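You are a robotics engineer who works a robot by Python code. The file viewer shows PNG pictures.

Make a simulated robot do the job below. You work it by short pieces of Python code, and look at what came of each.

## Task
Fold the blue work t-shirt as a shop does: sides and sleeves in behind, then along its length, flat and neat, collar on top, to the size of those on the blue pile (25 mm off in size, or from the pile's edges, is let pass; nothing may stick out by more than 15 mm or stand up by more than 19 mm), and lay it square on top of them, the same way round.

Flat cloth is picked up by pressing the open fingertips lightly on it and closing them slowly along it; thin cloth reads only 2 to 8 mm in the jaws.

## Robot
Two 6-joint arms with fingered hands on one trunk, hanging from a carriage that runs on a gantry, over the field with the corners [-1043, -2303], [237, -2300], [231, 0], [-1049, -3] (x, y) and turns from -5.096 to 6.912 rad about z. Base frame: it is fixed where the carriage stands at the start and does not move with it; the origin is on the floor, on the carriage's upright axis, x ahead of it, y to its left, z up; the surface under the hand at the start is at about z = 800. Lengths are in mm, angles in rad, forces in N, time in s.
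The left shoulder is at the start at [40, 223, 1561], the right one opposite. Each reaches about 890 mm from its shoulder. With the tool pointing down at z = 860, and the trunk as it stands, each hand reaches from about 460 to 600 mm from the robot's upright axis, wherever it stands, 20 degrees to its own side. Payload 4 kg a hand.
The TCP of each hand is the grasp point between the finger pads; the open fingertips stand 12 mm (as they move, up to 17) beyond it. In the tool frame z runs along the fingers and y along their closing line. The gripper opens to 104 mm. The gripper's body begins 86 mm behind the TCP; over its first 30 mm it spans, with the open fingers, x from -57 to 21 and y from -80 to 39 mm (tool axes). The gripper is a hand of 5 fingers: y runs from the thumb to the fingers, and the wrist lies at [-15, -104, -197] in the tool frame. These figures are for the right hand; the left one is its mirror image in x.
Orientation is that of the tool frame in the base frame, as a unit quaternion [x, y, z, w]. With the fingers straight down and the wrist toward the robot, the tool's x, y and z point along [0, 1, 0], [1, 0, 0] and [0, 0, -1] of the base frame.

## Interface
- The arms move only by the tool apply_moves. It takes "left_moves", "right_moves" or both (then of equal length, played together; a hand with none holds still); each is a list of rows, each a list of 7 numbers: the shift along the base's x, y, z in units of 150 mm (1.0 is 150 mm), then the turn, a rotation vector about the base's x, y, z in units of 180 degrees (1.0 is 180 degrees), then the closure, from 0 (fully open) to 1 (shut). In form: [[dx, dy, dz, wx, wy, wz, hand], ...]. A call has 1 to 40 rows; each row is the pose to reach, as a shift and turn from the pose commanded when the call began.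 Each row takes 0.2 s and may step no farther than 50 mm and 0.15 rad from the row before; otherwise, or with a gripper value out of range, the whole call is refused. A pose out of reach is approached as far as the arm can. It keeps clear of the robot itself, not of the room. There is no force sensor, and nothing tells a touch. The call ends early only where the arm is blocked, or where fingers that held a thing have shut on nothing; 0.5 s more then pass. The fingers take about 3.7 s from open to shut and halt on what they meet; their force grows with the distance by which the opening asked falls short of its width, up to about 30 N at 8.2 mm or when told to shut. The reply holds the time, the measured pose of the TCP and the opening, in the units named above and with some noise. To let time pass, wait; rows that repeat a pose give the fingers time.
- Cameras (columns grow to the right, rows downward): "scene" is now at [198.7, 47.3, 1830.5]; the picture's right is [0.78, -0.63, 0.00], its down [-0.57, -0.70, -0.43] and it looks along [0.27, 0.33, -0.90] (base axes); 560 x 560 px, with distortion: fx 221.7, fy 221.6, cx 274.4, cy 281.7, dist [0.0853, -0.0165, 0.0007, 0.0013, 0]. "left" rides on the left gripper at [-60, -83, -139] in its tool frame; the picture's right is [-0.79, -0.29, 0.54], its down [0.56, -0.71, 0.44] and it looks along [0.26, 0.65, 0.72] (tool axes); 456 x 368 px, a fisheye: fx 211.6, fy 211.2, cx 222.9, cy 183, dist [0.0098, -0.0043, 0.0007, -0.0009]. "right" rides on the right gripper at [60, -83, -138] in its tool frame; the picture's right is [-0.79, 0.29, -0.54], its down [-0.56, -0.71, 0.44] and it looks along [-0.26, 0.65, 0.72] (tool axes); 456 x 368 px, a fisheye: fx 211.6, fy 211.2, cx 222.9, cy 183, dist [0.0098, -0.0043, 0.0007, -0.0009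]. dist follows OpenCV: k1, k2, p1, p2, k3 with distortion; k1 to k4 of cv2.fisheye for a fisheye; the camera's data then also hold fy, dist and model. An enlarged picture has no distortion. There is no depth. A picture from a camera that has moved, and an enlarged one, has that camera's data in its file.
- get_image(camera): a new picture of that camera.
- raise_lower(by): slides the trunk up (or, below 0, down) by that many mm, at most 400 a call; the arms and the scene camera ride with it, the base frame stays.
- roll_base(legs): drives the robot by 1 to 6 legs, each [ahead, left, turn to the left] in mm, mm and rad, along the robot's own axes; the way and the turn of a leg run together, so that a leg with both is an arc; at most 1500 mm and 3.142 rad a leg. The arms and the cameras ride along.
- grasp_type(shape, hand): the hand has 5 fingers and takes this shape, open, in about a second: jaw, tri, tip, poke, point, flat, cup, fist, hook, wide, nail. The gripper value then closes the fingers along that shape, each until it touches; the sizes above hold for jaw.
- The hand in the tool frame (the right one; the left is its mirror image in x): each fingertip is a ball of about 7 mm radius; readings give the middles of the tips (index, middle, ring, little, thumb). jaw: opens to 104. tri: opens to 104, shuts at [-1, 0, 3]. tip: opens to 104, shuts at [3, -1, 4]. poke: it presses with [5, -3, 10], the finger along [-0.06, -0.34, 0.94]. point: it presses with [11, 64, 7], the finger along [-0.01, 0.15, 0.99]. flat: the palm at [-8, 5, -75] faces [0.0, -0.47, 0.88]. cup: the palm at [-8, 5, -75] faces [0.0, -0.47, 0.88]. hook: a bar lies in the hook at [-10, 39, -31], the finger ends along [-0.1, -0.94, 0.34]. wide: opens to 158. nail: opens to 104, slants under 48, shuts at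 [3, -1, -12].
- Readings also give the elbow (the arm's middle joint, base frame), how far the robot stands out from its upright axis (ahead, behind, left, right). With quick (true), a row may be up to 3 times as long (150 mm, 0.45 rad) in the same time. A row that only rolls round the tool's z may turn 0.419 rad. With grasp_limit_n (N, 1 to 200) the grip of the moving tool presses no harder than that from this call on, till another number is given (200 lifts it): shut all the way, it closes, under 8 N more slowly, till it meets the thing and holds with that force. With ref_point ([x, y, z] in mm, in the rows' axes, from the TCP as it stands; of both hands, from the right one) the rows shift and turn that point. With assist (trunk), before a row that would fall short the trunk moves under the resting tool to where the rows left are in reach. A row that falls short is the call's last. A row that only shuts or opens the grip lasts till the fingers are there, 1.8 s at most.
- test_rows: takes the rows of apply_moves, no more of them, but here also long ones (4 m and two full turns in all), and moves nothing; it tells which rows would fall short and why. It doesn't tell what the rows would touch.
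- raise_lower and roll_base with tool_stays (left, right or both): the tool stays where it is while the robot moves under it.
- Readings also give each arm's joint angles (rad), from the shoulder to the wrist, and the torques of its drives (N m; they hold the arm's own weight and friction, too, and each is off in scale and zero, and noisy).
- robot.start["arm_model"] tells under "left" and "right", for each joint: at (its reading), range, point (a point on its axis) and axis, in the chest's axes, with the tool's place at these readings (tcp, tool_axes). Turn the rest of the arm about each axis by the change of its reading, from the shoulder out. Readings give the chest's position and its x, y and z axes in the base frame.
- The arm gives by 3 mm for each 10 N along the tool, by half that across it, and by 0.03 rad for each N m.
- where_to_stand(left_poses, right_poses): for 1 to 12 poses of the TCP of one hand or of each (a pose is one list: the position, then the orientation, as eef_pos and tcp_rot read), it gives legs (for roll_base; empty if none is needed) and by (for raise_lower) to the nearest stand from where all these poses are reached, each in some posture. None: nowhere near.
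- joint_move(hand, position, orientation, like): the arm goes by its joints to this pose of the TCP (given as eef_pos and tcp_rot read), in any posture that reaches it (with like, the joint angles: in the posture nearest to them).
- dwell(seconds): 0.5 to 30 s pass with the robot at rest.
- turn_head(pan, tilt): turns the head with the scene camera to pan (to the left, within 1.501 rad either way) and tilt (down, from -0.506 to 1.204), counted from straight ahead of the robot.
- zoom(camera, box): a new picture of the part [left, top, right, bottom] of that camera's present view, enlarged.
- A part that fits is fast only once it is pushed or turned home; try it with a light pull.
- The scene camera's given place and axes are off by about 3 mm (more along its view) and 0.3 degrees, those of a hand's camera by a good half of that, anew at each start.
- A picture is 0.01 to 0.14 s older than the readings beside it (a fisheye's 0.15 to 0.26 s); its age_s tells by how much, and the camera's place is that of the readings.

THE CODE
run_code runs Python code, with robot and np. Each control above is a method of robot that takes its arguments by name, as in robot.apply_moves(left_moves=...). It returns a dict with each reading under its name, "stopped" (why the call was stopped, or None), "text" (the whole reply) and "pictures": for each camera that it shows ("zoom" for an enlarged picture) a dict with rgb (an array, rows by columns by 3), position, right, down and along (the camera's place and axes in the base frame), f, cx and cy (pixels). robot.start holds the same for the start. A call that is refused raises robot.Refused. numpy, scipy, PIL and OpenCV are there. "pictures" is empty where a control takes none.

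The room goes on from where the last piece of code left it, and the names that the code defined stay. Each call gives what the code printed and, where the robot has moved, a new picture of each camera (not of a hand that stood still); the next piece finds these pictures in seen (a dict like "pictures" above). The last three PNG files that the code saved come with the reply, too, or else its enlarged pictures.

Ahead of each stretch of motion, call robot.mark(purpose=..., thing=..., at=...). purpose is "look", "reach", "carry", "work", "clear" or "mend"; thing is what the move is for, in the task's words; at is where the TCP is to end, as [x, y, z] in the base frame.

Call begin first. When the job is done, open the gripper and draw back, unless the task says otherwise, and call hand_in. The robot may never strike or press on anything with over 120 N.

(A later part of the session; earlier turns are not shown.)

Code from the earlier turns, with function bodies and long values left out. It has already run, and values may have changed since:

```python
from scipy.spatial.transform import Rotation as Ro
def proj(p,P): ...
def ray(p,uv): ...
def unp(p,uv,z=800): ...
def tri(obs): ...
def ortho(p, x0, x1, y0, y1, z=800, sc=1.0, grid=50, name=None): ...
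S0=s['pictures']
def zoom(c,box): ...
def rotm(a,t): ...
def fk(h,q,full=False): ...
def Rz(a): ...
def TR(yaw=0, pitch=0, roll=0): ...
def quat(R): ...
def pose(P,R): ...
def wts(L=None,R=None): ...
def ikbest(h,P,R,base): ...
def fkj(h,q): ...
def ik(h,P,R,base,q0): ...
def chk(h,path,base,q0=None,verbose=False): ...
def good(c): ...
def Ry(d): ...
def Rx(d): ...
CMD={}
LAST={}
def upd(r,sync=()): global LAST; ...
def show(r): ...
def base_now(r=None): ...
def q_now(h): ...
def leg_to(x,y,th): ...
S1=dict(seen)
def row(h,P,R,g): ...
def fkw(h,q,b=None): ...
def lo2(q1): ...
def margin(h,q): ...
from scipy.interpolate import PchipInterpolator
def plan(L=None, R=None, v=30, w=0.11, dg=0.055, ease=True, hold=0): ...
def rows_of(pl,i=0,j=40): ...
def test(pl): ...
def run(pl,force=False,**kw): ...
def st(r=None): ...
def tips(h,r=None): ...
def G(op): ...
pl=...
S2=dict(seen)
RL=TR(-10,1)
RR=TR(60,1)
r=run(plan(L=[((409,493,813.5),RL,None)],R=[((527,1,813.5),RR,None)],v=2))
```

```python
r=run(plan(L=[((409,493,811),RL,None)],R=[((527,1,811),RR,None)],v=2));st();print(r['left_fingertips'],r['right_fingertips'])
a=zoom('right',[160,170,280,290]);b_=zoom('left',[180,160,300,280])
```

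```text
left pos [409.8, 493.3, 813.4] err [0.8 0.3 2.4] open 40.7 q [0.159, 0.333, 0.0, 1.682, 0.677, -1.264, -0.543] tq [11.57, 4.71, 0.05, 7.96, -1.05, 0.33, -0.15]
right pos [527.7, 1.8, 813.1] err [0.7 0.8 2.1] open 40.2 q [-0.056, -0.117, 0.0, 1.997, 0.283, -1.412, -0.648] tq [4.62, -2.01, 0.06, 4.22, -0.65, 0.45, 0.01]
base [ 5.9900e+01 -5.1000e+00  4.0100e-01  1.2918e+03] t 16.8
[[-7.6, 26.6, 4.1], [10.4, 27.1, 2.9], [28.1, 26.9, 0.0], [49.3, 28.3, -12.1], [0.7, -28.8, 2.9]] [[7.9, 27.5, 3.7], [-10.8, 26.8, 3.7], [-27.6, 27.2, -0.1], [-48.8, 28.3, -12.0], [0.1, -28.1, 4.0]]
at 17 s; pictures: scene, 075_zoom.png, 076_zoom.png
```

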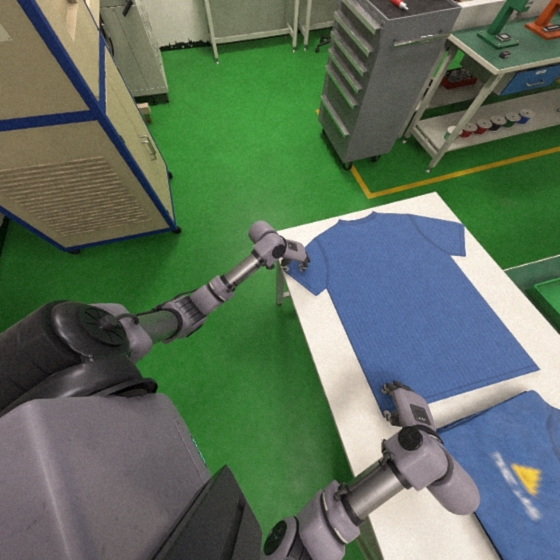

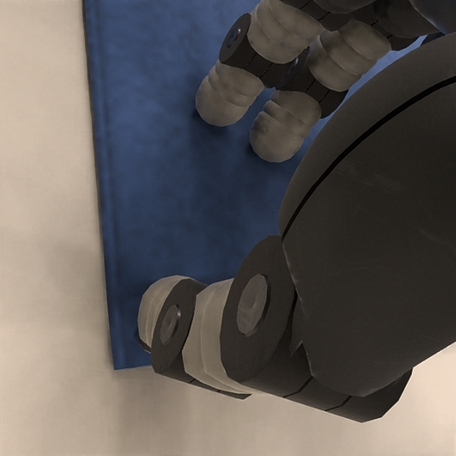

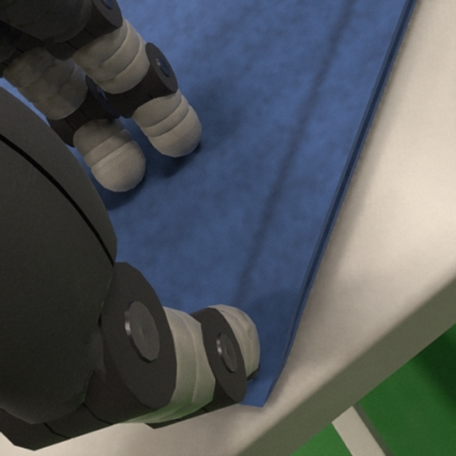

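```python
robot.mark(purpose='work',thing='blue work t-shirt, pinch near sleeve tip and hem corner',at=[425,490,811.5])
def ydir(R): 
    d=R[:,1].copy();d[2]=0;return d/np.linalg.norm(d)
PL=np.array([409,493,811.5])+17*ydir(RL);PR=np.array([527,1,811.5])+17*ydir(RR)
r=run(plan(L=[(PL,None,1.0)],R=[(PR,None,1.0)],dg=0.036,ease=False,hold=3));st();print(r['left_fingertips'],r['right_fingertips'])
a=zoom('right',[150,150,290,290]);b_=zoom('left',[170,150,310,290])
```

```text
left pos [426.6, 490.6, 812.4] err [0.9 0.6 0.9] open 4.1 q [0.202, 0.293, 0.0, 1.635, 0.648, -1.267, -0.564] tq [13.82, 4.25, 0.14, 9.43, -0.67, 0.4, 0.01]
right pos [536.3, 17.0, 813.7] err [0.8 1.3 2.2] open 0.0 q [-0.016, -0.15, 0.0, 1.953, 0.253, -1.41, -0.656] tq [4.84, -2.55, -0.27, 4.89, -0.77, 0.36, 0.03]
base [ 5.9900e+01 -4.9000e+00  4.0100e-01  1.2916e+03] t 20.1
[[-5.6, 7.9, 3.5], [10.0, 9.3, 3.5], [26.7, 4.5, 0.7], [43.5, 5.2, -11.8], [1.3, -1.9, -0.4]] [[6.2, 3.2, 3.8], [-10.0, 1.0, 3.5], [-26.2, -0.9, 0.8], [-43.6, 1.0, -12.4], [-1.7, -4.5, 3.6]]
at 20 s; pictures: scene, right, left, 080_zoom.png, 081_zoom.png
```

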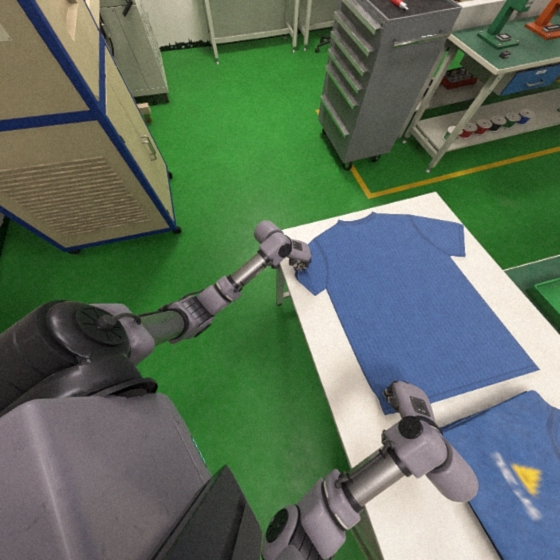

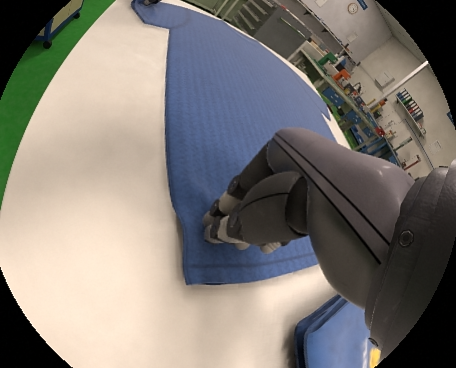

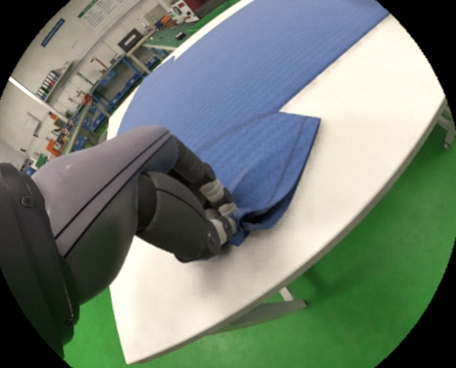

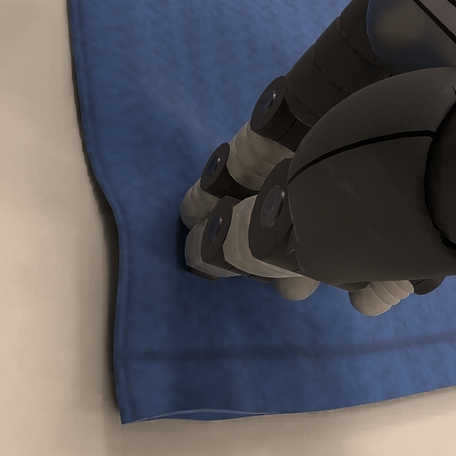

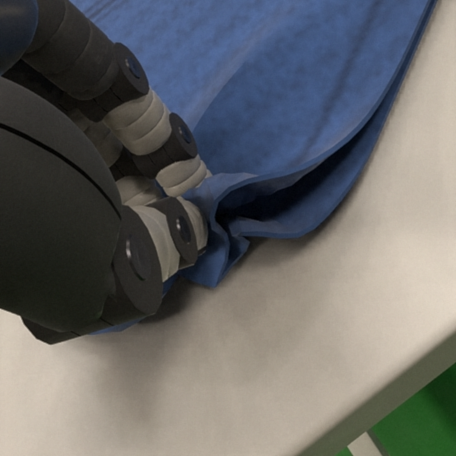

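```python
print(unp(a,(121,423),803).round(1),unp(a,(117,225),803).round(1),unp(a,(456,385),803).round(1))
for h in('left','right'):
    Rm=Ro.from_quat(LAST[h+'_tcp_rot']).as_matrix();print(h,np.degrees(Ro.from_matrix(CMD[h]['R'].T@Rm).as_rotvec()).round(2));print(tips(h).round(1).tolist())
ortho(seen['right'],440,640,-80,160,z=803,sc=3,name='a.png',grid=20)
```

```text
[506.  -26.5 803. ] [508.4  20.5 803. ] [627.2 -32.8 803. ]
left [-0.06  0.01 -0.02]
[[433.5, 483.7, 809.0], [437.6, 498.8, 809.1], [435.7, 516.1, 811.8], [439.0, 532.6, 824.3], [424.9, 492.2, 812.8]]
right [0.05 0.01 0.27]
[[532.6, 22.9, 810.0], [545.5, 12.9, 810.2], [558.5, 3.0, 812.9], [574.4, -4.3, 826.1], [535.5, 12.3, 810.0]]
at 20 s; pictures: a.png
```

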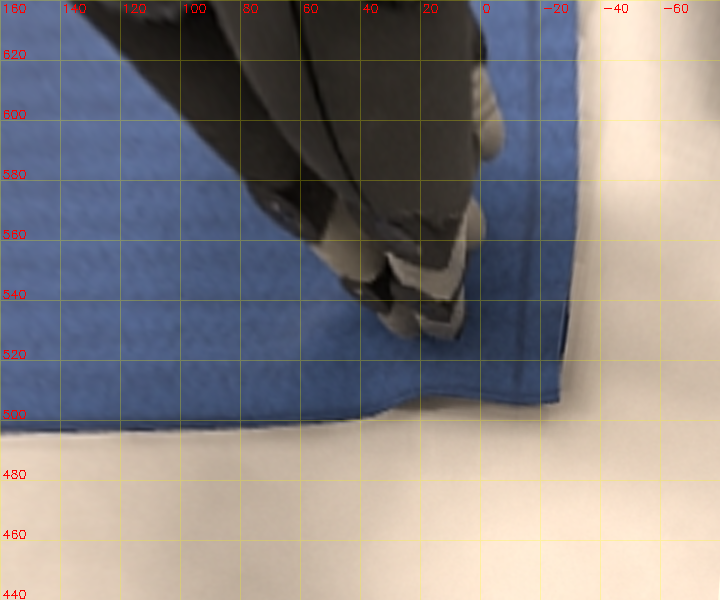

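```python
robot.mark(purpose='mend',thing='blue work t-shirt, near hem corner',at=[527,14,811])
RR=TR(63,2)
th=np.array([511,-22,0.]);PR=th+37*ydir(RR);PR[2]=811
r=run(plan(R=[((535,17,823),None,0.93),(PR+[0,0,13],RR,G(60))],hold=1,ease=False))
r=run(plan(R=[(PR+[0,0,5],RR,None),(PR,RR,None)],v=4,ease=False));st();print(r['right_fingertips']);print(tips('right').round(1).tolist())
a=zoom('right',[150,150,290,290])
```

```text
left pos [426.7, 490.5, 812.4] err [1.  0.5 0.9] open 3.9 q [0.202, 0.293, 0.0, 1.635, 0.646, -1.267, -0.564] tq [13.42, 4.02, 0.18, 9.44, -0.62, 0.45, -0.06]
right pos [528.5, 11.4, 813.4] err [0.7 0.4 2.4] open 59.3 q [-0.037, -0.12, 0.0, 1.979, 0.314, -1.426, -0.695] tq [4.04, -0.2, -0.72, 5.46, -0.55, 0.17, 0.03]
base [ 5.9900e+01 -5.0000e+00  4.0100e-01  1.2917e+03] t 24.4
[[9.3, 36.3, 5.3], [-9.2, 36.6, 3.7], [-28.5, 36.0, 0.8], [-51.4, 37.3, -11.8], [-0.6, -38.2, 2.8]]
[[536.8, 48.1, 809.1], [553.4, 39.9, 810.7], [570.3, 30.5, 813.6], [591.1, 20.9, 826.2], [511.7, -22.8, 809.5]]
at 24 s; pictures: scene, right, 087_zoom.png
```

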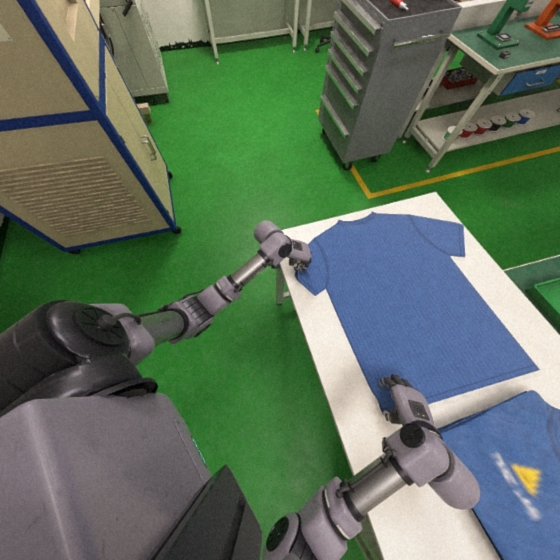

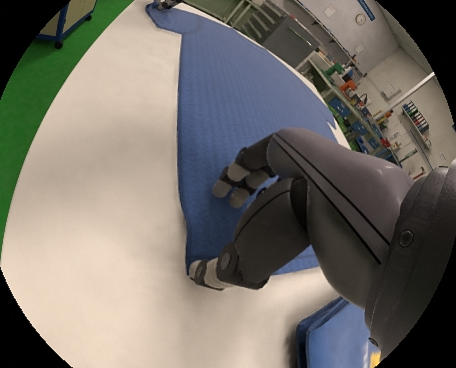

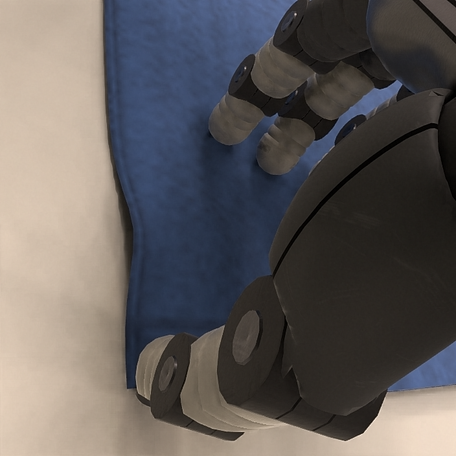

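```python
robot.mark(purpose='mend',thing='blue work t-shirt, pinch near hem corner',at=[537,31,811])
P1=PR+12*ydir(RR)
r=run(plan(R=[(P1,TR(63,2.5),G(32))],dg=0.036,ease=False));st();print(r['right_fingertips']);print(tips('right').round(1).tolist())
a=zoom('right',[150,150,290,290])
```

```text
left pos [426.9, 490.6, 812.5] err [1.2 0.6 1. ] open 3.9 q [0.202, 0.293, 0.0, 1.635, 0.648, -1.267, -0.564] tq [13.82, 4.18, 0.02, 9.31, -0.74, 0.51, -0.07]
right pos [534.3, 23.5, 813.8] err [1.1 1.8 2.8] open 33.1 q [-0.017, -0.141, 0.0, 1.953, 0.307, -1.408, -0.702] tq [4.37, -1.47, 0.06, 4.81, -0.85, -0.25, -0.02]
base [ 6.0100e+01 -4.8000e+00  4.0100e-01  1.2917e+03] t 26.5
[[7.7, 23.4, 3.4], [-10.4, 23.7, 3.9], [-27.9, 22.6, 1.2], [-48.4, 23.2, -11.9], [0.3, -24.9, 3.0]]
[[538.2, 48.0, 811.5], [554.4, 40.0, 810.9], [569.5, 30.9, 813.5], [587.7, 21.5, 826.6], [522.7, 1.6, 809.7]]
at 26 s; pictures: scene, right, 091_zoom.png
```

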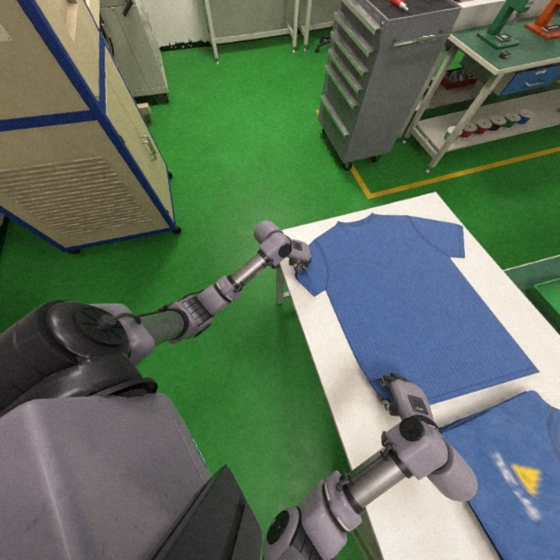

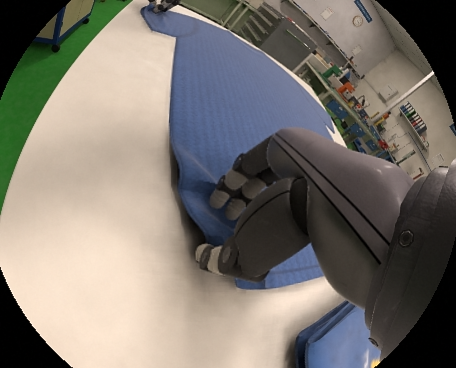

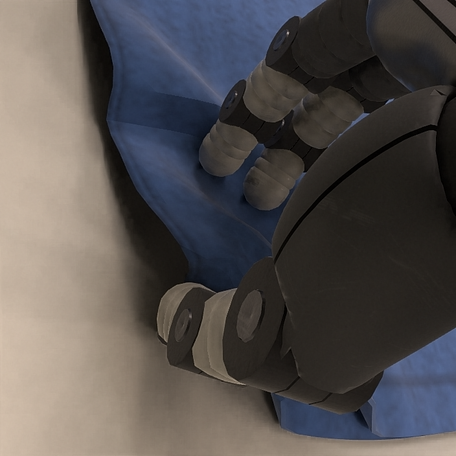

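```python
P2=PR+24*ydir(RR)
r=run(plan(R=[(P2,TR(63,1.5),1.0)],dg=0.036,ease=False,hold=3));st();print(r['right_fingertips']);print(tips('right').round(1).tolist())
a=zoom('right',[150,150,290,290])
```

```text
left pos [426.8, 490.4, 812.4] err [1.1 0.4 0.9] open 3.9 q [0.202, 0.293, 0.0, 1.635, 0.646, -1.267, -0.564] tq [13.49, 3.95, -0.03, 9.39, -0.6, 0.3, -0.04]
right pos [539.2, 32.5, 812.5] err [0.5 0.1 1.5] open 8.1 q [0.017, -0.166, 0.0, 1.915, 0.272, -1.419, -0.705] tq [5.55, -3.56, -0.34, 5.73, -0.44, 0.29, 0.14]
base [ 5.9900e+01 -5.1000e+00  4.0100e-01  1.2916e+03] t 29.1
[[7.0, 13.1, 4.7], [-9.2, 9.6, 3.6], [-25.8, 7.2, 1.0], [-45.7, 7.1, -11.4], [0.3, -2.9, -0.5]]
[[539.0, 47.5, 808.2], [551.8, 36.9, 809.1], [565.4, 27.1, 811.6], [583.0, 17.6, 823.9], [537.6, 30.0, 812.9]]
at 29 s; pictures: scene, right, 095_zoom.png
```

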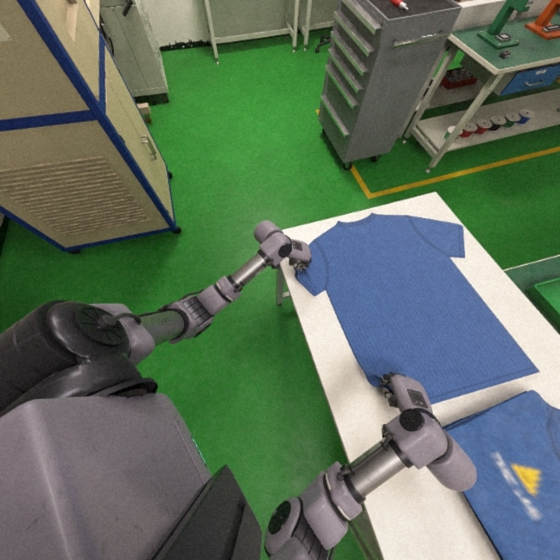

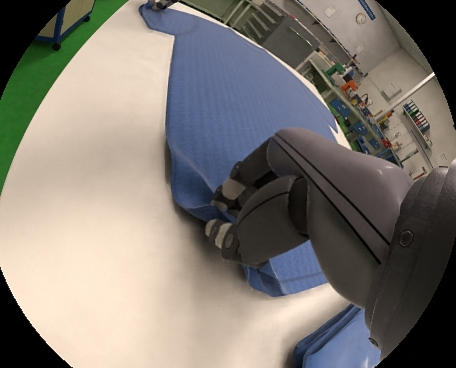

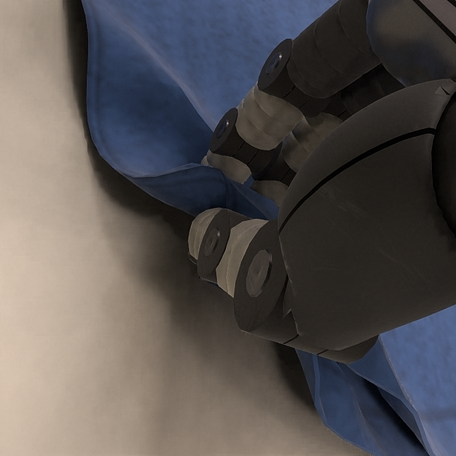

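```python
robot.mark(purpose='carry',thing='blue work t-shirt, draw it nearer',at=[280,477,835])
PL0=CMD['left']['P'].copy();PR0=CMD['right']['P'].copy()
pl=plan(L=[(PL0+[-10,-1,14],None,None),(PL0+[-70,-7,22],None,None),(PL0+[-146,-14,24],None,None)],
        R=[(PR0+[-10,-1,14],Rx(4)@TR(63),None),(PR0+[-70,-7,22],Rx(14)@TR(63),None),(PR0+[-146,-14,24],Rx(20)@TR(63),None)],v=12)
print(test(pl))
r=run(pl);st()
def top(name='a.png',z=803,box=(250,1150,-150,750),sc=1.0,zb=None):
    # sharp top-down map from an enlarged head picture
    p=robot.get_image(camera='scene')['pictures']['scene']
    x0,x1,y0,y1=box
    uv=proj(p,np.array([[x,y,z] for x in np.linspace(x0,x1,5) for y in np.linspace(y0,y1,5)]))
    lo=np.clip(uv.min(0),0,560);hi=np.clip(uv.max(0),0,560);c=(lo+hi)/2;hs=min((hi-lo).max()/2,279);c=np.clip(c,hs,560-hs)
    Z=zoom('scene',[int(c[0]-hs),int(c[1]-hs),int(c[0]+hs),int(c[1]+hs)])
    ortho(Z,x0,x1,y0,y1,z=z,sc=sc,name=name);return Z
ZT=top(box=(330,1050,-100,720),sc=1.1)
```

```text
['every row is in reach']
left pos [280.2, 475.8, 835.0] err [ 0.5 -0.2 -0.5] open 1.4 q [-0.321, 0.745, 0.0, 2.089, 0.869, -0.998, -0.276] tq [7.37, 8.11, -0.07, 8.75, -0.87, 0.56, -0.04]
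right pos [392.8, 18.1, 835.0] err [ 0.1 -0.3  0. ] open 5.3 q [-0.478, -0.161, 0.0, 2.323, 0.632, -1.248, -0.77] tq [0.52, -2.89, -0.27, 6.25, 0.29, 0.71, 0.24]
base [ 5.9800e+01 -5.3000e+00  4.0100e-01  1.2916e+03] t 32.4
at 32 s; pictures: scene, right, left, a.png
```

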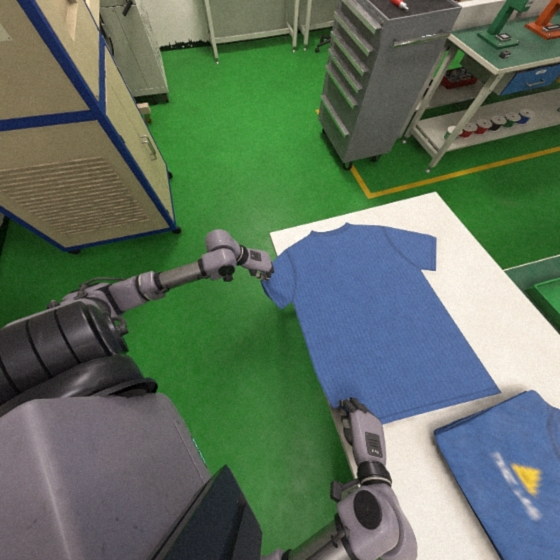

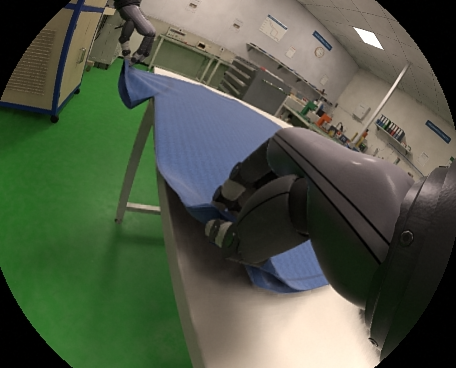

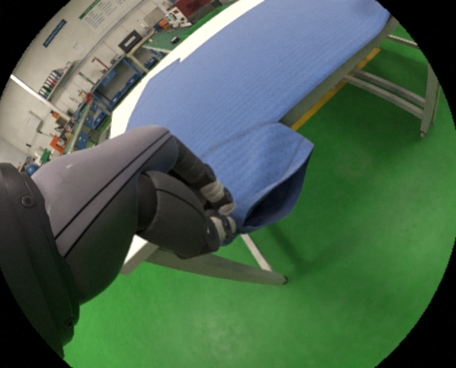

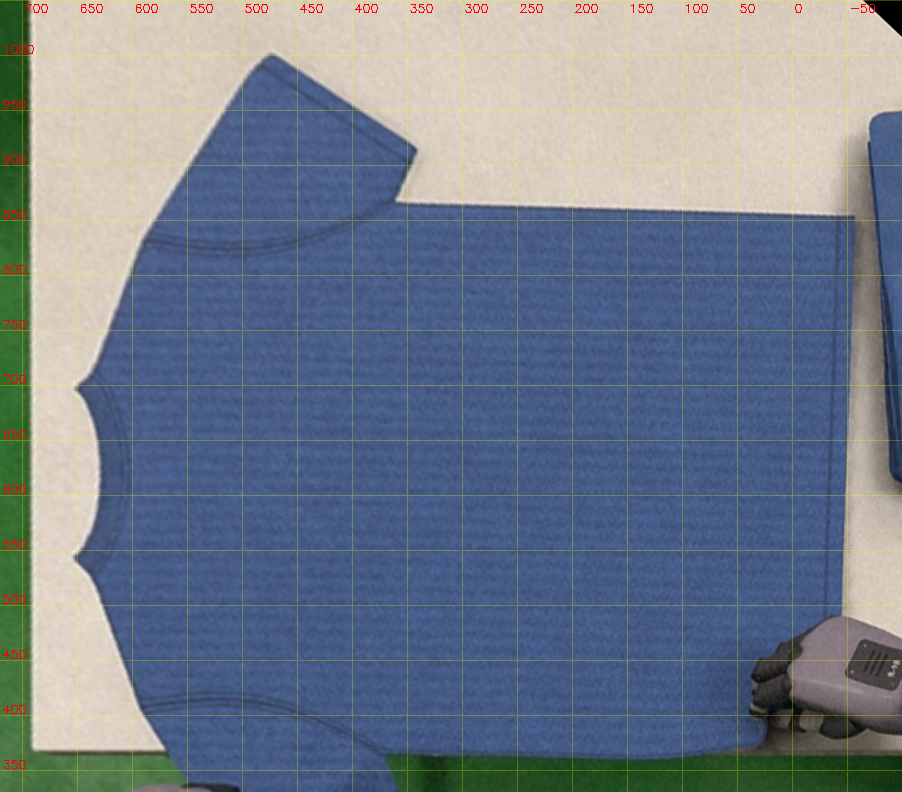

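```python
a=zoom('right',[150,150,290,290]);b_=zoom('left',[180,140,320,280]);print(LAST['left_fingertips'],LAST['right_fingertips'])
```

```text
[[-6.1, 9.1, 4.2], [9.3, 9.5, 4.2], [25.7, 1.7, 0.2], [44.1, 3.1, -12.1], [0.8, -0.9, 0.6]] [[7.0, 13.1, 4.7], [-9.2, 9.6, 3.6], [-25.7, 6.4, 1.6], [-43.5, 5.5, -12.3], [1.4, -2.4, 0.0]]
at 33 s; pictures: 103_zoom.png, 104_zoom.png
```

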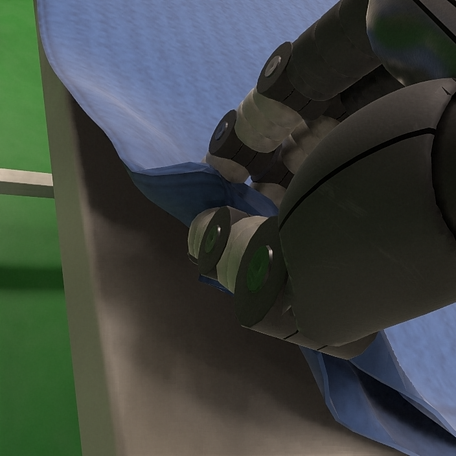

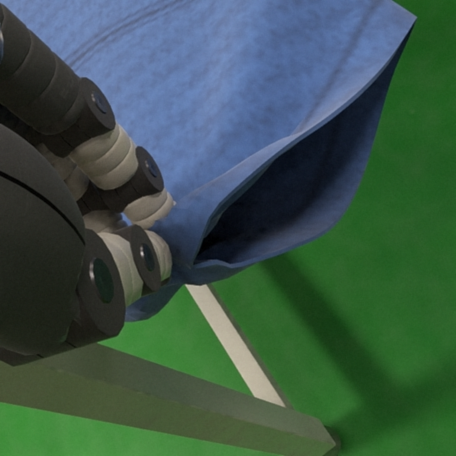

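```python
robot.mark(purpose='work',thing='blue work t-shirt, fold near side and sleeve in',at=[600,468,915])
L=[((317,475,905),TR(-10,3),None),((387,473,968),TR(-10,0),None),((477,471,988),TR(-10,-6),None),((555,469,960),TR(-10,-10),None),((605,468,915),TR(-10,-10),None)]
Rr=[((402,18,848),Rx(22)@TR(63),None),((430,17,868),Ry(4)@Rx(22)@TR(63),None),((464,16,876),Ry(12)@Rx(20)@TR(63),None),((493,15,868),Ry(20)@Rx(17)@TR(63),None),((510,14,853),Ry(26)@Rx(14)@TR(63),None)]
b=base_now();print(chk('left',[x[:2] for x in L]+[((645,466,835),TR(-10,0))],b,q_now('left'),True),chk('right',[x[:2] for x in Rr],b,q_now('right'),True))
pl=plan(L=L,R=Rr,v=18);print(test(pl))
r=run(pl);st()
ZT=top(box=(330,1050,-100,720),sc=1.1)
```

```text
left [317 475 905] [-0.2   0.8   2.18  0.91 -1.11 -0.15] 0.0 elb [-103.  437. 1052.] wr [ 207.  510. 1097.]
left [387 473 968] [ 0.21  0.5   2.1   0.79 -1.6  -0.21] 0.1 elb [  30.  403. 1002.] wr [ 287.  506. 1165.]
left [477 471 988] [ 0.56  0.16  1.75  0.46 -1.83 -0.4 ] 0.0 elb [ 179.  347. 1020.] wr [ 398.  500. 1195.]
left [555 469 960] [ 0.76  0.02  1.31  0.27 -1.67 -0.5 ] 0.0 elb [ 245.  324. 1064.] wr [ 490.  496. 1172.]
left [605 468 915] [ 0.89 -0.02  0.93  0.24 -1.41 -0.55] 0.0 elb [ 275.  321. 1098.] wr [ 540.  495. 1127.]
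left [645 466 835] [ 0.99 -0.01  0.46  0.41 -0.92 -0.73] 0.0 elb [ 290.  331. 1127.] wr [ 545.  499. 1032.]
right [402  18 848] [-0.46 -0.11  2.34  0.68 -1.24 -0.73] 0.0 elb [  54. -210.  972.] wr [ 368. -148.  994.]
right [430  17 868] [-0.35 -0.01  2.33  0.72 -1.31 -0.55] 0.0 elb [ 100. -226.  958.] wr [ 406. -149. 1016.]
right [464  16 876] [-0.18  0.09  2.24  0.79 -1.43 -0.35] 0.2 elb [ 165. -236.  949.] wr [ 462. -145. 1031.]
right [493  15 868] [-0.04  0.14  2.09  0.85 -1.53 -0.25] 0.1 elb [ 219. -233.  950.] wr [ 515. -138. 1030.]
right [510  14 853] [ 0.06  0.15  1.94  0.88 -1.6  -0.23] 0.0 elb [ 251. -222.  954.] wr [ 553. -131. 1018.]
[0.1, 0.16, 1002, 0.92, 0.46] [0.2, 0.08, 949, 1.24, 1.94]
['every row is in reach']
left pos [605.0, 468.1, 914.7] err [ 0.   0.1 -0.3] open 1.4 q [0.888, -0.019, 0.0, 0.922, 0.236, -1.41, -0.555] tq [25.75, -0.66, 0.34, 11.57, -0.83, 0.39, 0.04]
right pos [510.4, 14.6, 852.5] err [ 0.4  0.6 -0.5] open 2.8 q [0.065, 0.147, 0.0, 1.939, 0.876, -1.604, -0.229] tq [7.93, 2.67, 0.05, 6.46, 0.07, 0.57, 0.21]
base [ 5.9700e+01 -5.1000e+00  4.0100e-01  1.2916e+03] t 38.2
at 38 s; pictures: scene, right, left, a.png
```

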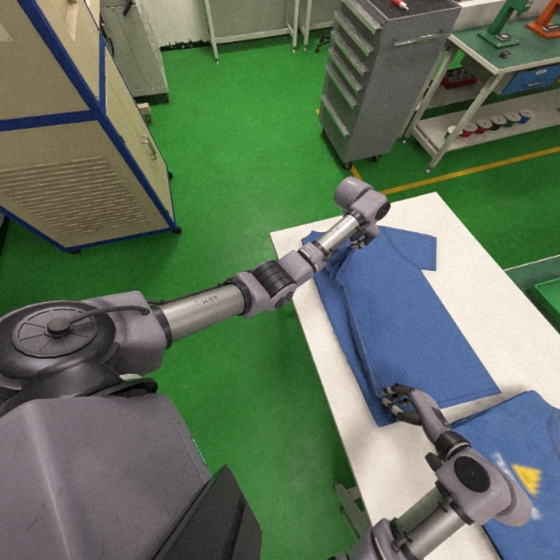

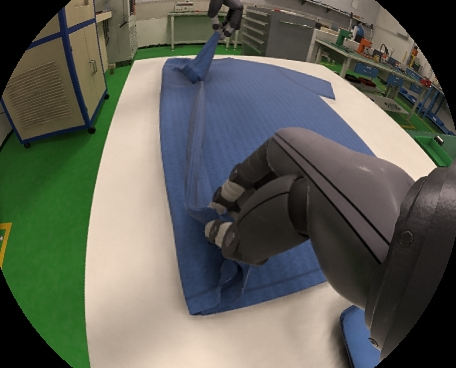

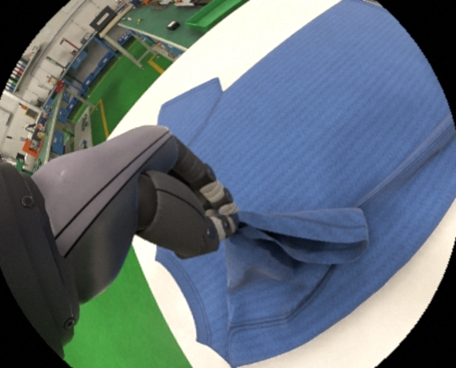

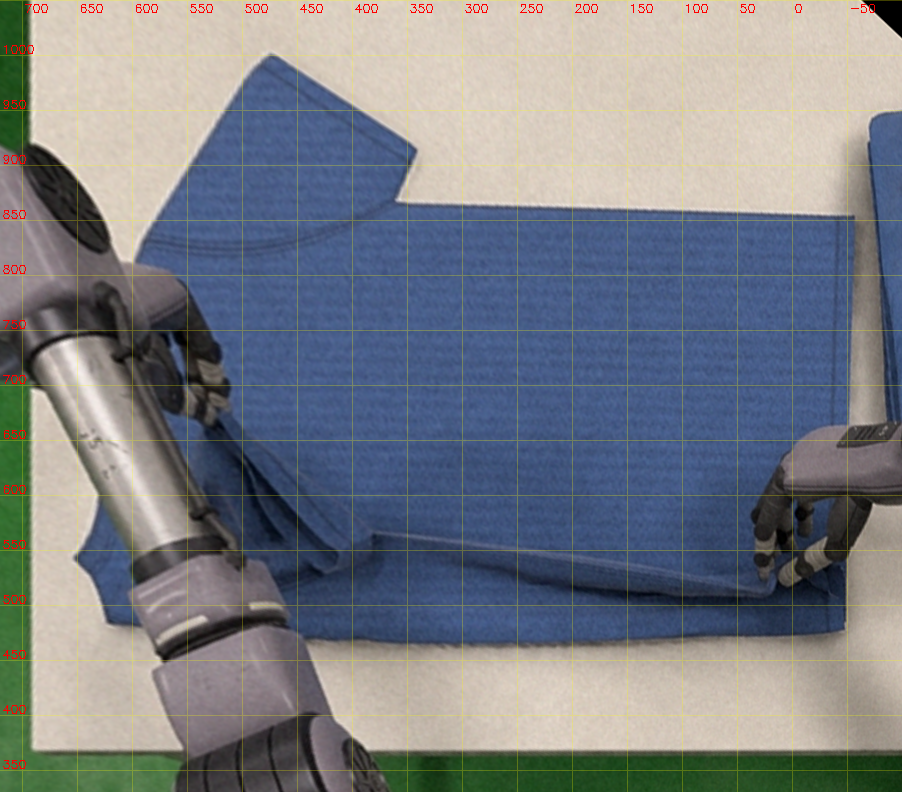

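```python
a=zoom('right',[120,0,300,180]);a2=zoom('right',[130,150,310,330]);b_=zoom('left',[200,130,440,368])
```

```text
at 39 s; pictures: 111_zoom.png, 112_zoom.png, 113_zoom.png
```

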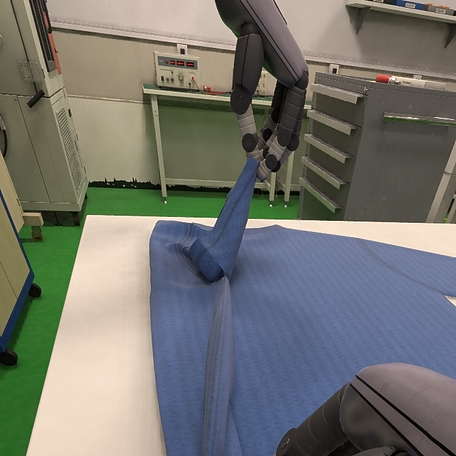

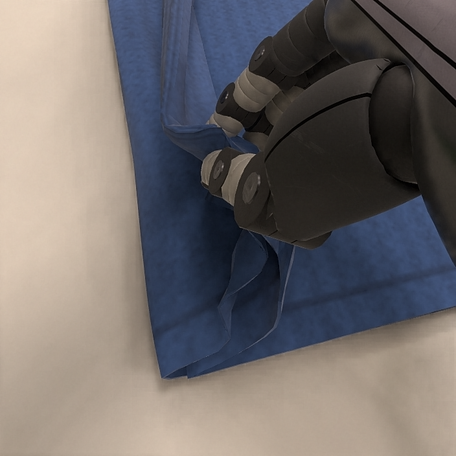

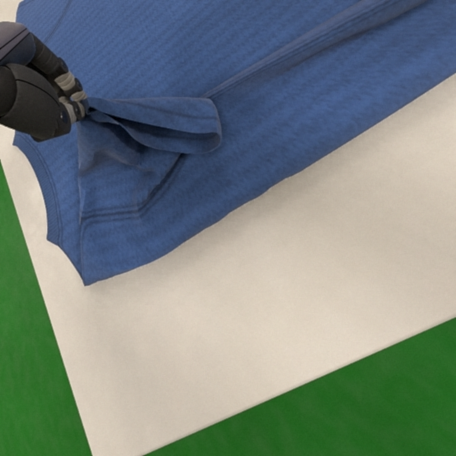

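```python
L=[((645,466,880),TR(-10,-12),None),((675,464,838),TR(-10,-15),None)]
Rr=[((517,14,842),Ry(33)@Rx(12)@TR(63),None),((522,13,832),Ry(40)@Rx(10)@TR(63),None)]
for bb in [(130,-5,0.36,1291),(150,-5,0.36,1291),(150,-5,0.3,1291)]:
    print(bb,chk('left',[(CMD['left']['P'],CMD['left']['R'])]+[x[:2] for x in L],bb,q_now('left')),chk('right',[(CMD['right']['P'],CMD['right']['R'])]+[x[:2] for x in Rr],bb,q_now('right')))
tp=np.array(LAST['right_fingertips']);print((np.array(Rr[1][0])+tp@Rr[1][1].T).round())
```

```text
(130, -5, 0.36, 1291) [0.2, 0.32, 1030, 1.22, 0.62] [0.0, 0.18, 945, 1.69, 1.87]
(150, -5, 0.36, 1291) [0.2, 0.35, 1018, 1.31, 0.83] [0.0, 0.14, 945, 1.71, 1.93]
(150, -5, 0.3, 1291) [0.2, 0.35, 1011, 1.36, 0.95] [0.0, 0.05, 948, 1.77, 1.88]
[[521.  27. 831.]
 [529.  17. 821.]
 [540.   5. 813.]
 [559.  -5. 813.]
 [520.  10. 832.]]
at 39 s; pictures: none, as the robot has not moved
```

```python
def stay(x,y,th,which='both'):
    r=robot.roll_base(legs=[leg_to(x,y,th)],tool_stays=which);upd(r,('left','right'))
    if r['stopped']:print(r['stopped'])
    return r
robot.mark(purpose='work',thing='blue work t-shirt, lay near side and sleeve down',at=[675,464,838])
r=stay(150,-5,0.36);st()
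Rr=[((517,14,844),Ry(33)@Rx(12)@TR(63),None),((522,13,837),Ry(40)@Rx(10)@TR(63),None)]
r=run(plan(L=L,R=Rr,v=14));st()
ZT=top(box=(400,900,-100,720),sc=1.3)
```

```text
left pos [603.9, 467.3, 914.1] err [0. 0. 0.] open 1.4 q [0.565, 0.117, 0.0, 1.499, 0.349, -1.653, -0.475] tq [21.99, 2.03, 0.08, 10.43, -0.7, 0.45, 0.03]
right pos [508.5, 13.7, 852.5] err [0. 0. 0.] open 2.8 q [-0.131, -0.047, 0.0, 2.161, 0.714, -1.707, -0.293] tq [5.16, -0.66, 0.02, 5.87, 0.25, 0.49, 0.24]
base [ 1.4870e+02 -5.6000e+00  3.6000e-01  1.2916e+03] t 41.4
left pos [675.2, 463.6, 837.9] err [ 0.2 -0.4 -0.1] open 0.9 q [0.815, 0.014, 0.0, 0.822, 0.215, -1.306, -0.565] tq [24.84, 0.05, 0.11, 11.6, -0.97, 0.34, 0.03]
right pos [522.3, 13.0, 836.9] err [ 0.3  0.  -0.1] open 2.5 q [0.017, 0.012, 0.0, 1.943, 0.831, -1.826, -0.169] tq [6.67, 0.22, -0.42, 5.76, 0.23, 0.44, 0.11]
base [ 1.4900e+02 -5.5000e+00  3.6000e-01  1.2916e+03] t 43.7
at 44 s; pictures: scene, right, left, a.png
```

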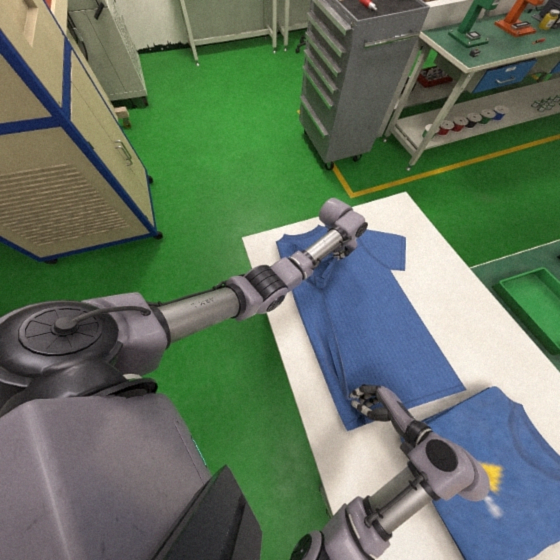

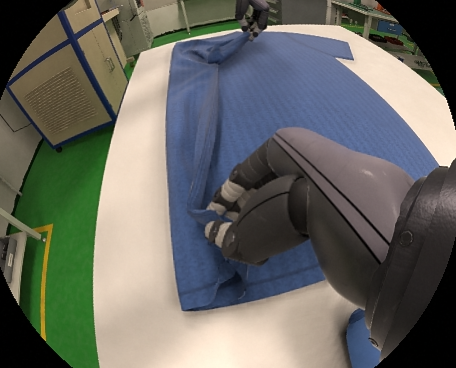

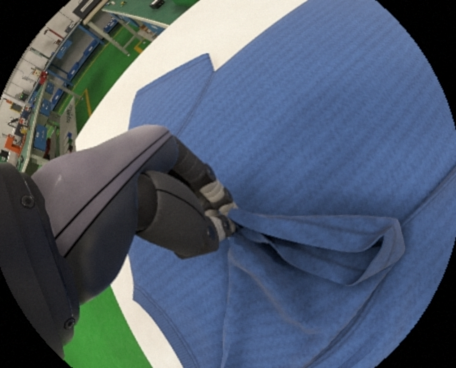

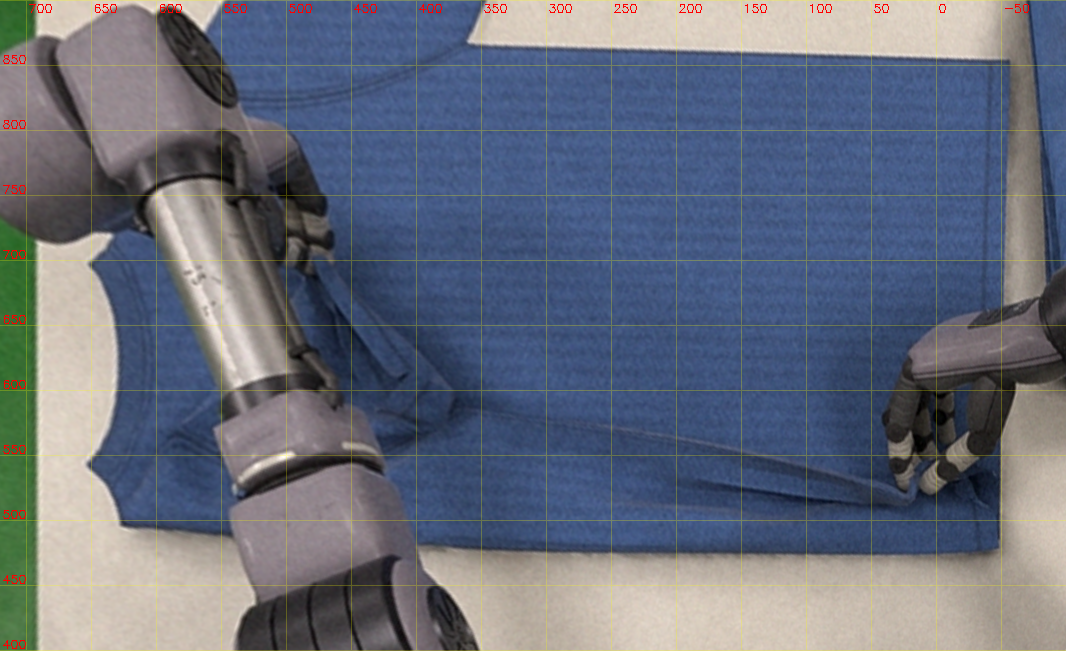

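```python
robot.mark(purpose='clear',thing='blue work t-shirt, near side',at=[680,462,845])
r=run(plan(L=[((678,462,834),None,G(42))],R=[((526,12,841),None,G(42))],ease=False,hold=1));st()
ZT=top(box=(400,900,-100,720),sc=1.3)
```

```text
left pos [678.7, 461.5, 834.3] err [ 0.7 -0.5  0.3] open 42.3 q [0.827, 0.009, 0.0, 0.787, 0.211, -1.281, -0.565] tq [25.46, -0.14, 0.01, 11.14, -0.85, 0.35, -0.05]
right pos [526.6, 11.5, 840.8] err [ 0.6 -0.5 -0.2] open 40.7 q [0.028, 0.023, 0.0, 1.943, 0.841, -1.831, -0.159] tq [7.65, 0.61, 0.01, 6.01, 0.24, 0.34, 0.06]
base [ 1.4900e+02 -5.5000e+00  3.6000e-01  1.2916e+03] t 47.6
at 48 s; pictures: scene, right, left, a.png
```

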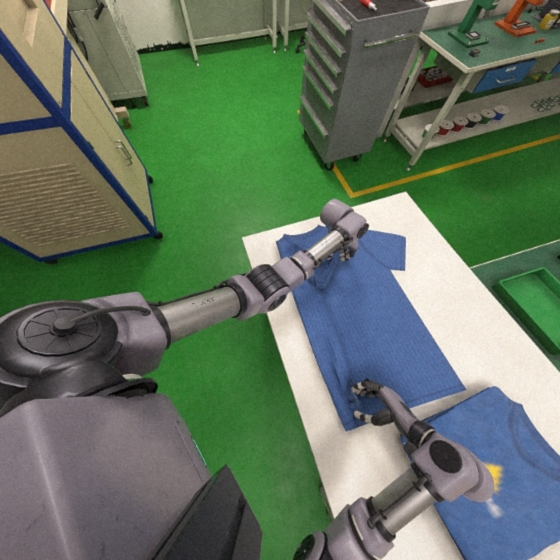

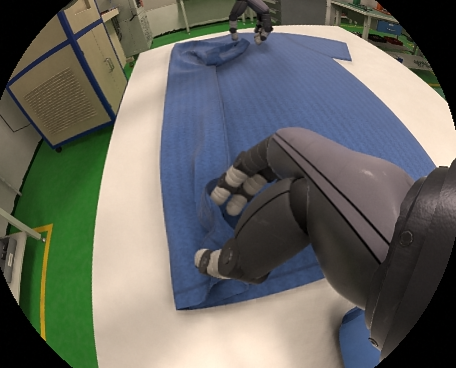

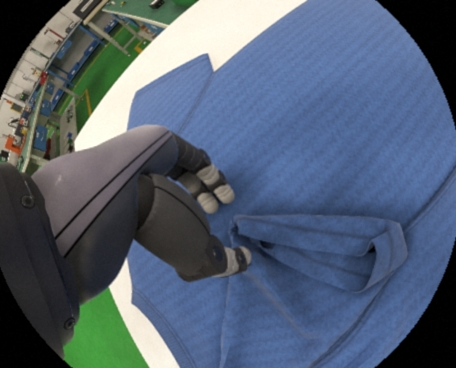

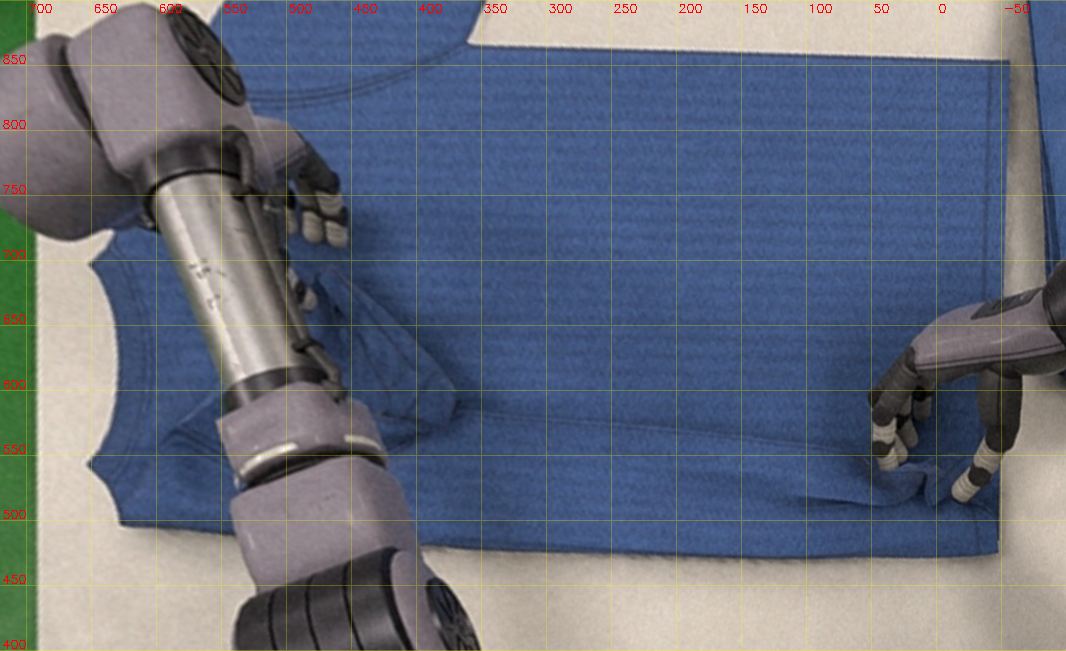

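```python
a=zoom('right',[160,0,280,120]);a2=zoom('right',[130,150,310,330]);b_=zoom('left',[210,150,428,368])
```

```text
at 48 s; pictures: 125_zoom.png, 126_zoom.png, 127_zoom.png
```

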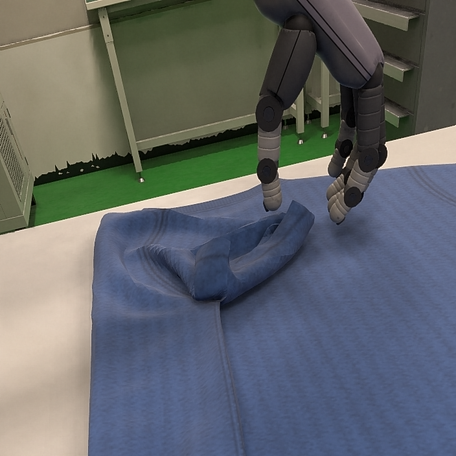

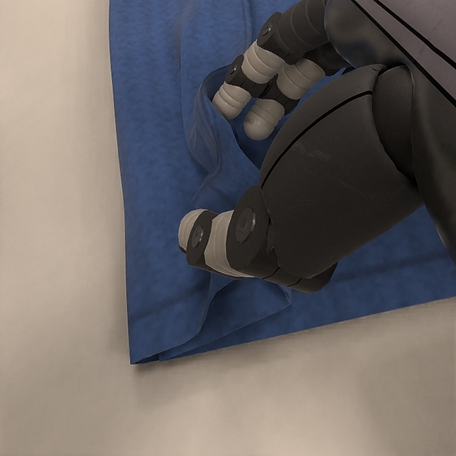

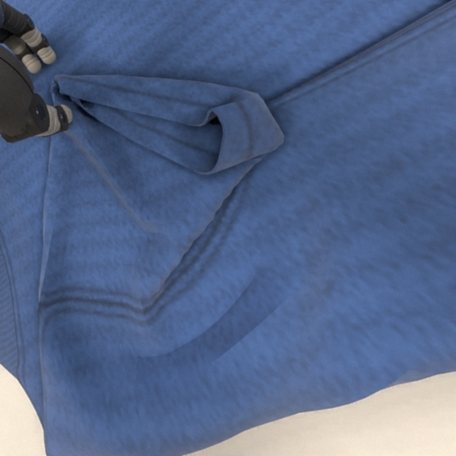

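```python
print('tip',tri([(b_,(55,78)),(a,(293,201))]))
print('armpit',tri([(b_,(268,100)),(a,(218,303))]))
print('corner',tri([(b_,(213,172)),(a,(197,247))]))
print('corner2',tri([(b_,(216,110)),(a,(231,238))]))
print('shoulderseam',tri([(b_,(41,302)),(a,(160,210))]))
print('armhole',tri([(b_,(146,312)),(a,(143,252))]))
for uv in [(250,93),(283,137),(213,172),(140,85),(140,140)]: print(uv,unp(b_,uv,810).round(),unp(b_,uv,830).round())
ortho(b_,470,760,300,650,z=820,sc=2.4,name='a.png',grid=20);print(tips('left').round(),tips('right').round())
```

```text
tip (array([670.5866004 , 452.19402863, 839.71859746]), [array([4., 6.]), array([ 6.5, -3.8])])
armpit (array([579.71525573, 356.75486991, 815.28171306]), [array([1.3, 1.2]), array([1.1, 0.1])])
corner (array([574.18093499, 411.48852154, 836.28746083]), [array([-0.6, -0.8]), array([-0.5, -0.1])])
corner2 (array([598.219242  , 386.41430461, 845.47573674]), [array([-1.8, -2. ]), array([-1.6,  0. ])])
shoulderseam (array([558.2562099 , 573.28437076, 818.38332985]), [array([0.4, 4.9]), array([2.1, 0.9])])
armhole (array([529.2086745 , 504.18230502, 811.27306601]), [array([-0.8, -2.6]), array([-1. , -0.5])])
(250, 93) [587. 358. 810.] [591. 364. 830.]
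(283, 137) [561. 367. 810.] [568. 372. 830.]
(213, 172) [565. 412. 810.] [572. 412. 830.]
(140, 85) [633. 405. 810.] [632. 406. 830.]
(140, 140) [603. 435. 810.] [605. 432. 830.]
[[703. 449. 824.]
 [707. 467. 823.]
 [710. 485. 827.]
 [719. 504. 839.]
 [650. 467. 839.]] [[532.  40. 838.]
 [542.  33. 827.]
 [558.  23. 818.]
 [578.  14. 814.]
 [512. -13. 843.]]
at 48 s; pictures: a.png
```

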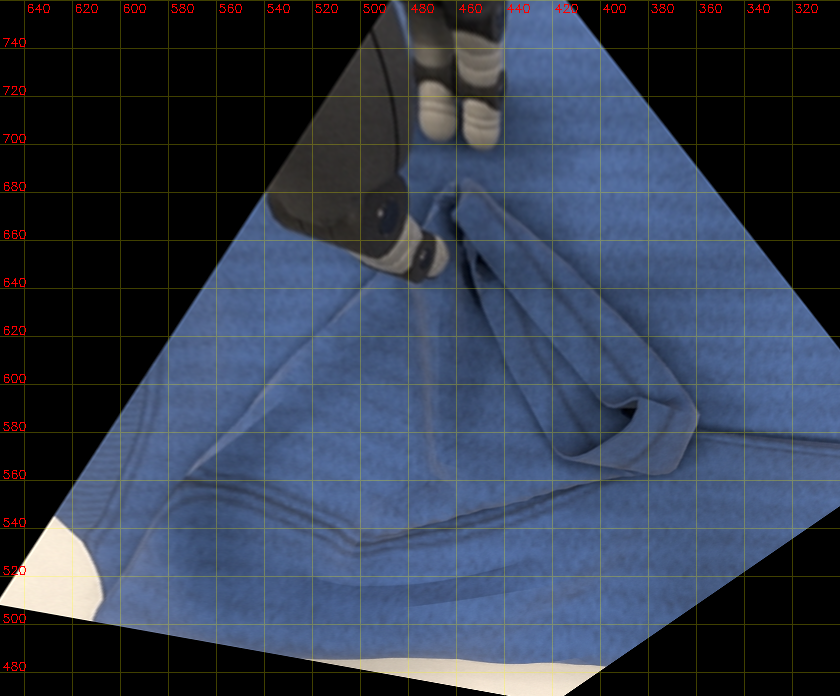

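```python
robot.mark(purpose='work',thing='blue work t-shirt, smooth near sleeve',at=[655,345,822])
RS=TR(-42,0)
L=[((665,470,866),TR(-15,-8),None),((590,475,866),TR(-30,-2),None),((545,455,845),RS,None),((548,448,828),RS,None),((600,400,825),RS,None),((660,342,821),RS,None),((675,330,850),RS,None)]
Rr=[((540,8,850),Ry(30)@Rx(10)@TR(63),None),((555,5,865),Ry(10)@Rx(10)@TR(63),None),((560,5,870),Rx(10)@TR(63),None)]+[(None,None,None)]*4
r=run(plan(L=L,R=Rr,v=18));st()
ZT=top(box=(400,900,-100,720),sc=1.3)
```

```text
left pos [675.1, 329.8, 849.8] err [ 0.1 -0.2 -0.2] open 42.6 q [0.604, -0.101, 0.0, 1.23, 0.466, -1.494, -1.002] tq [23.04, -1.82, 0.09, 10.69, -0.17, 0.36, -0.02]
right pos [560.5, 4.9, 869.8] err [ 0.5 -0.1 -0.2] open 40.7 q [-0.157, -0.168, 0.0, 2.255, 0.429, -1.546, -0.67] tq [4.65, -2.13, -0.44, 6.61, 0.05, 0.76, 0.21]
base [ 1.4900e+02 -5.5000e+00  3.6000e-01  1.2916e+03] t 52.7
at 53 s; pictures: scene, right, left, a.png
```

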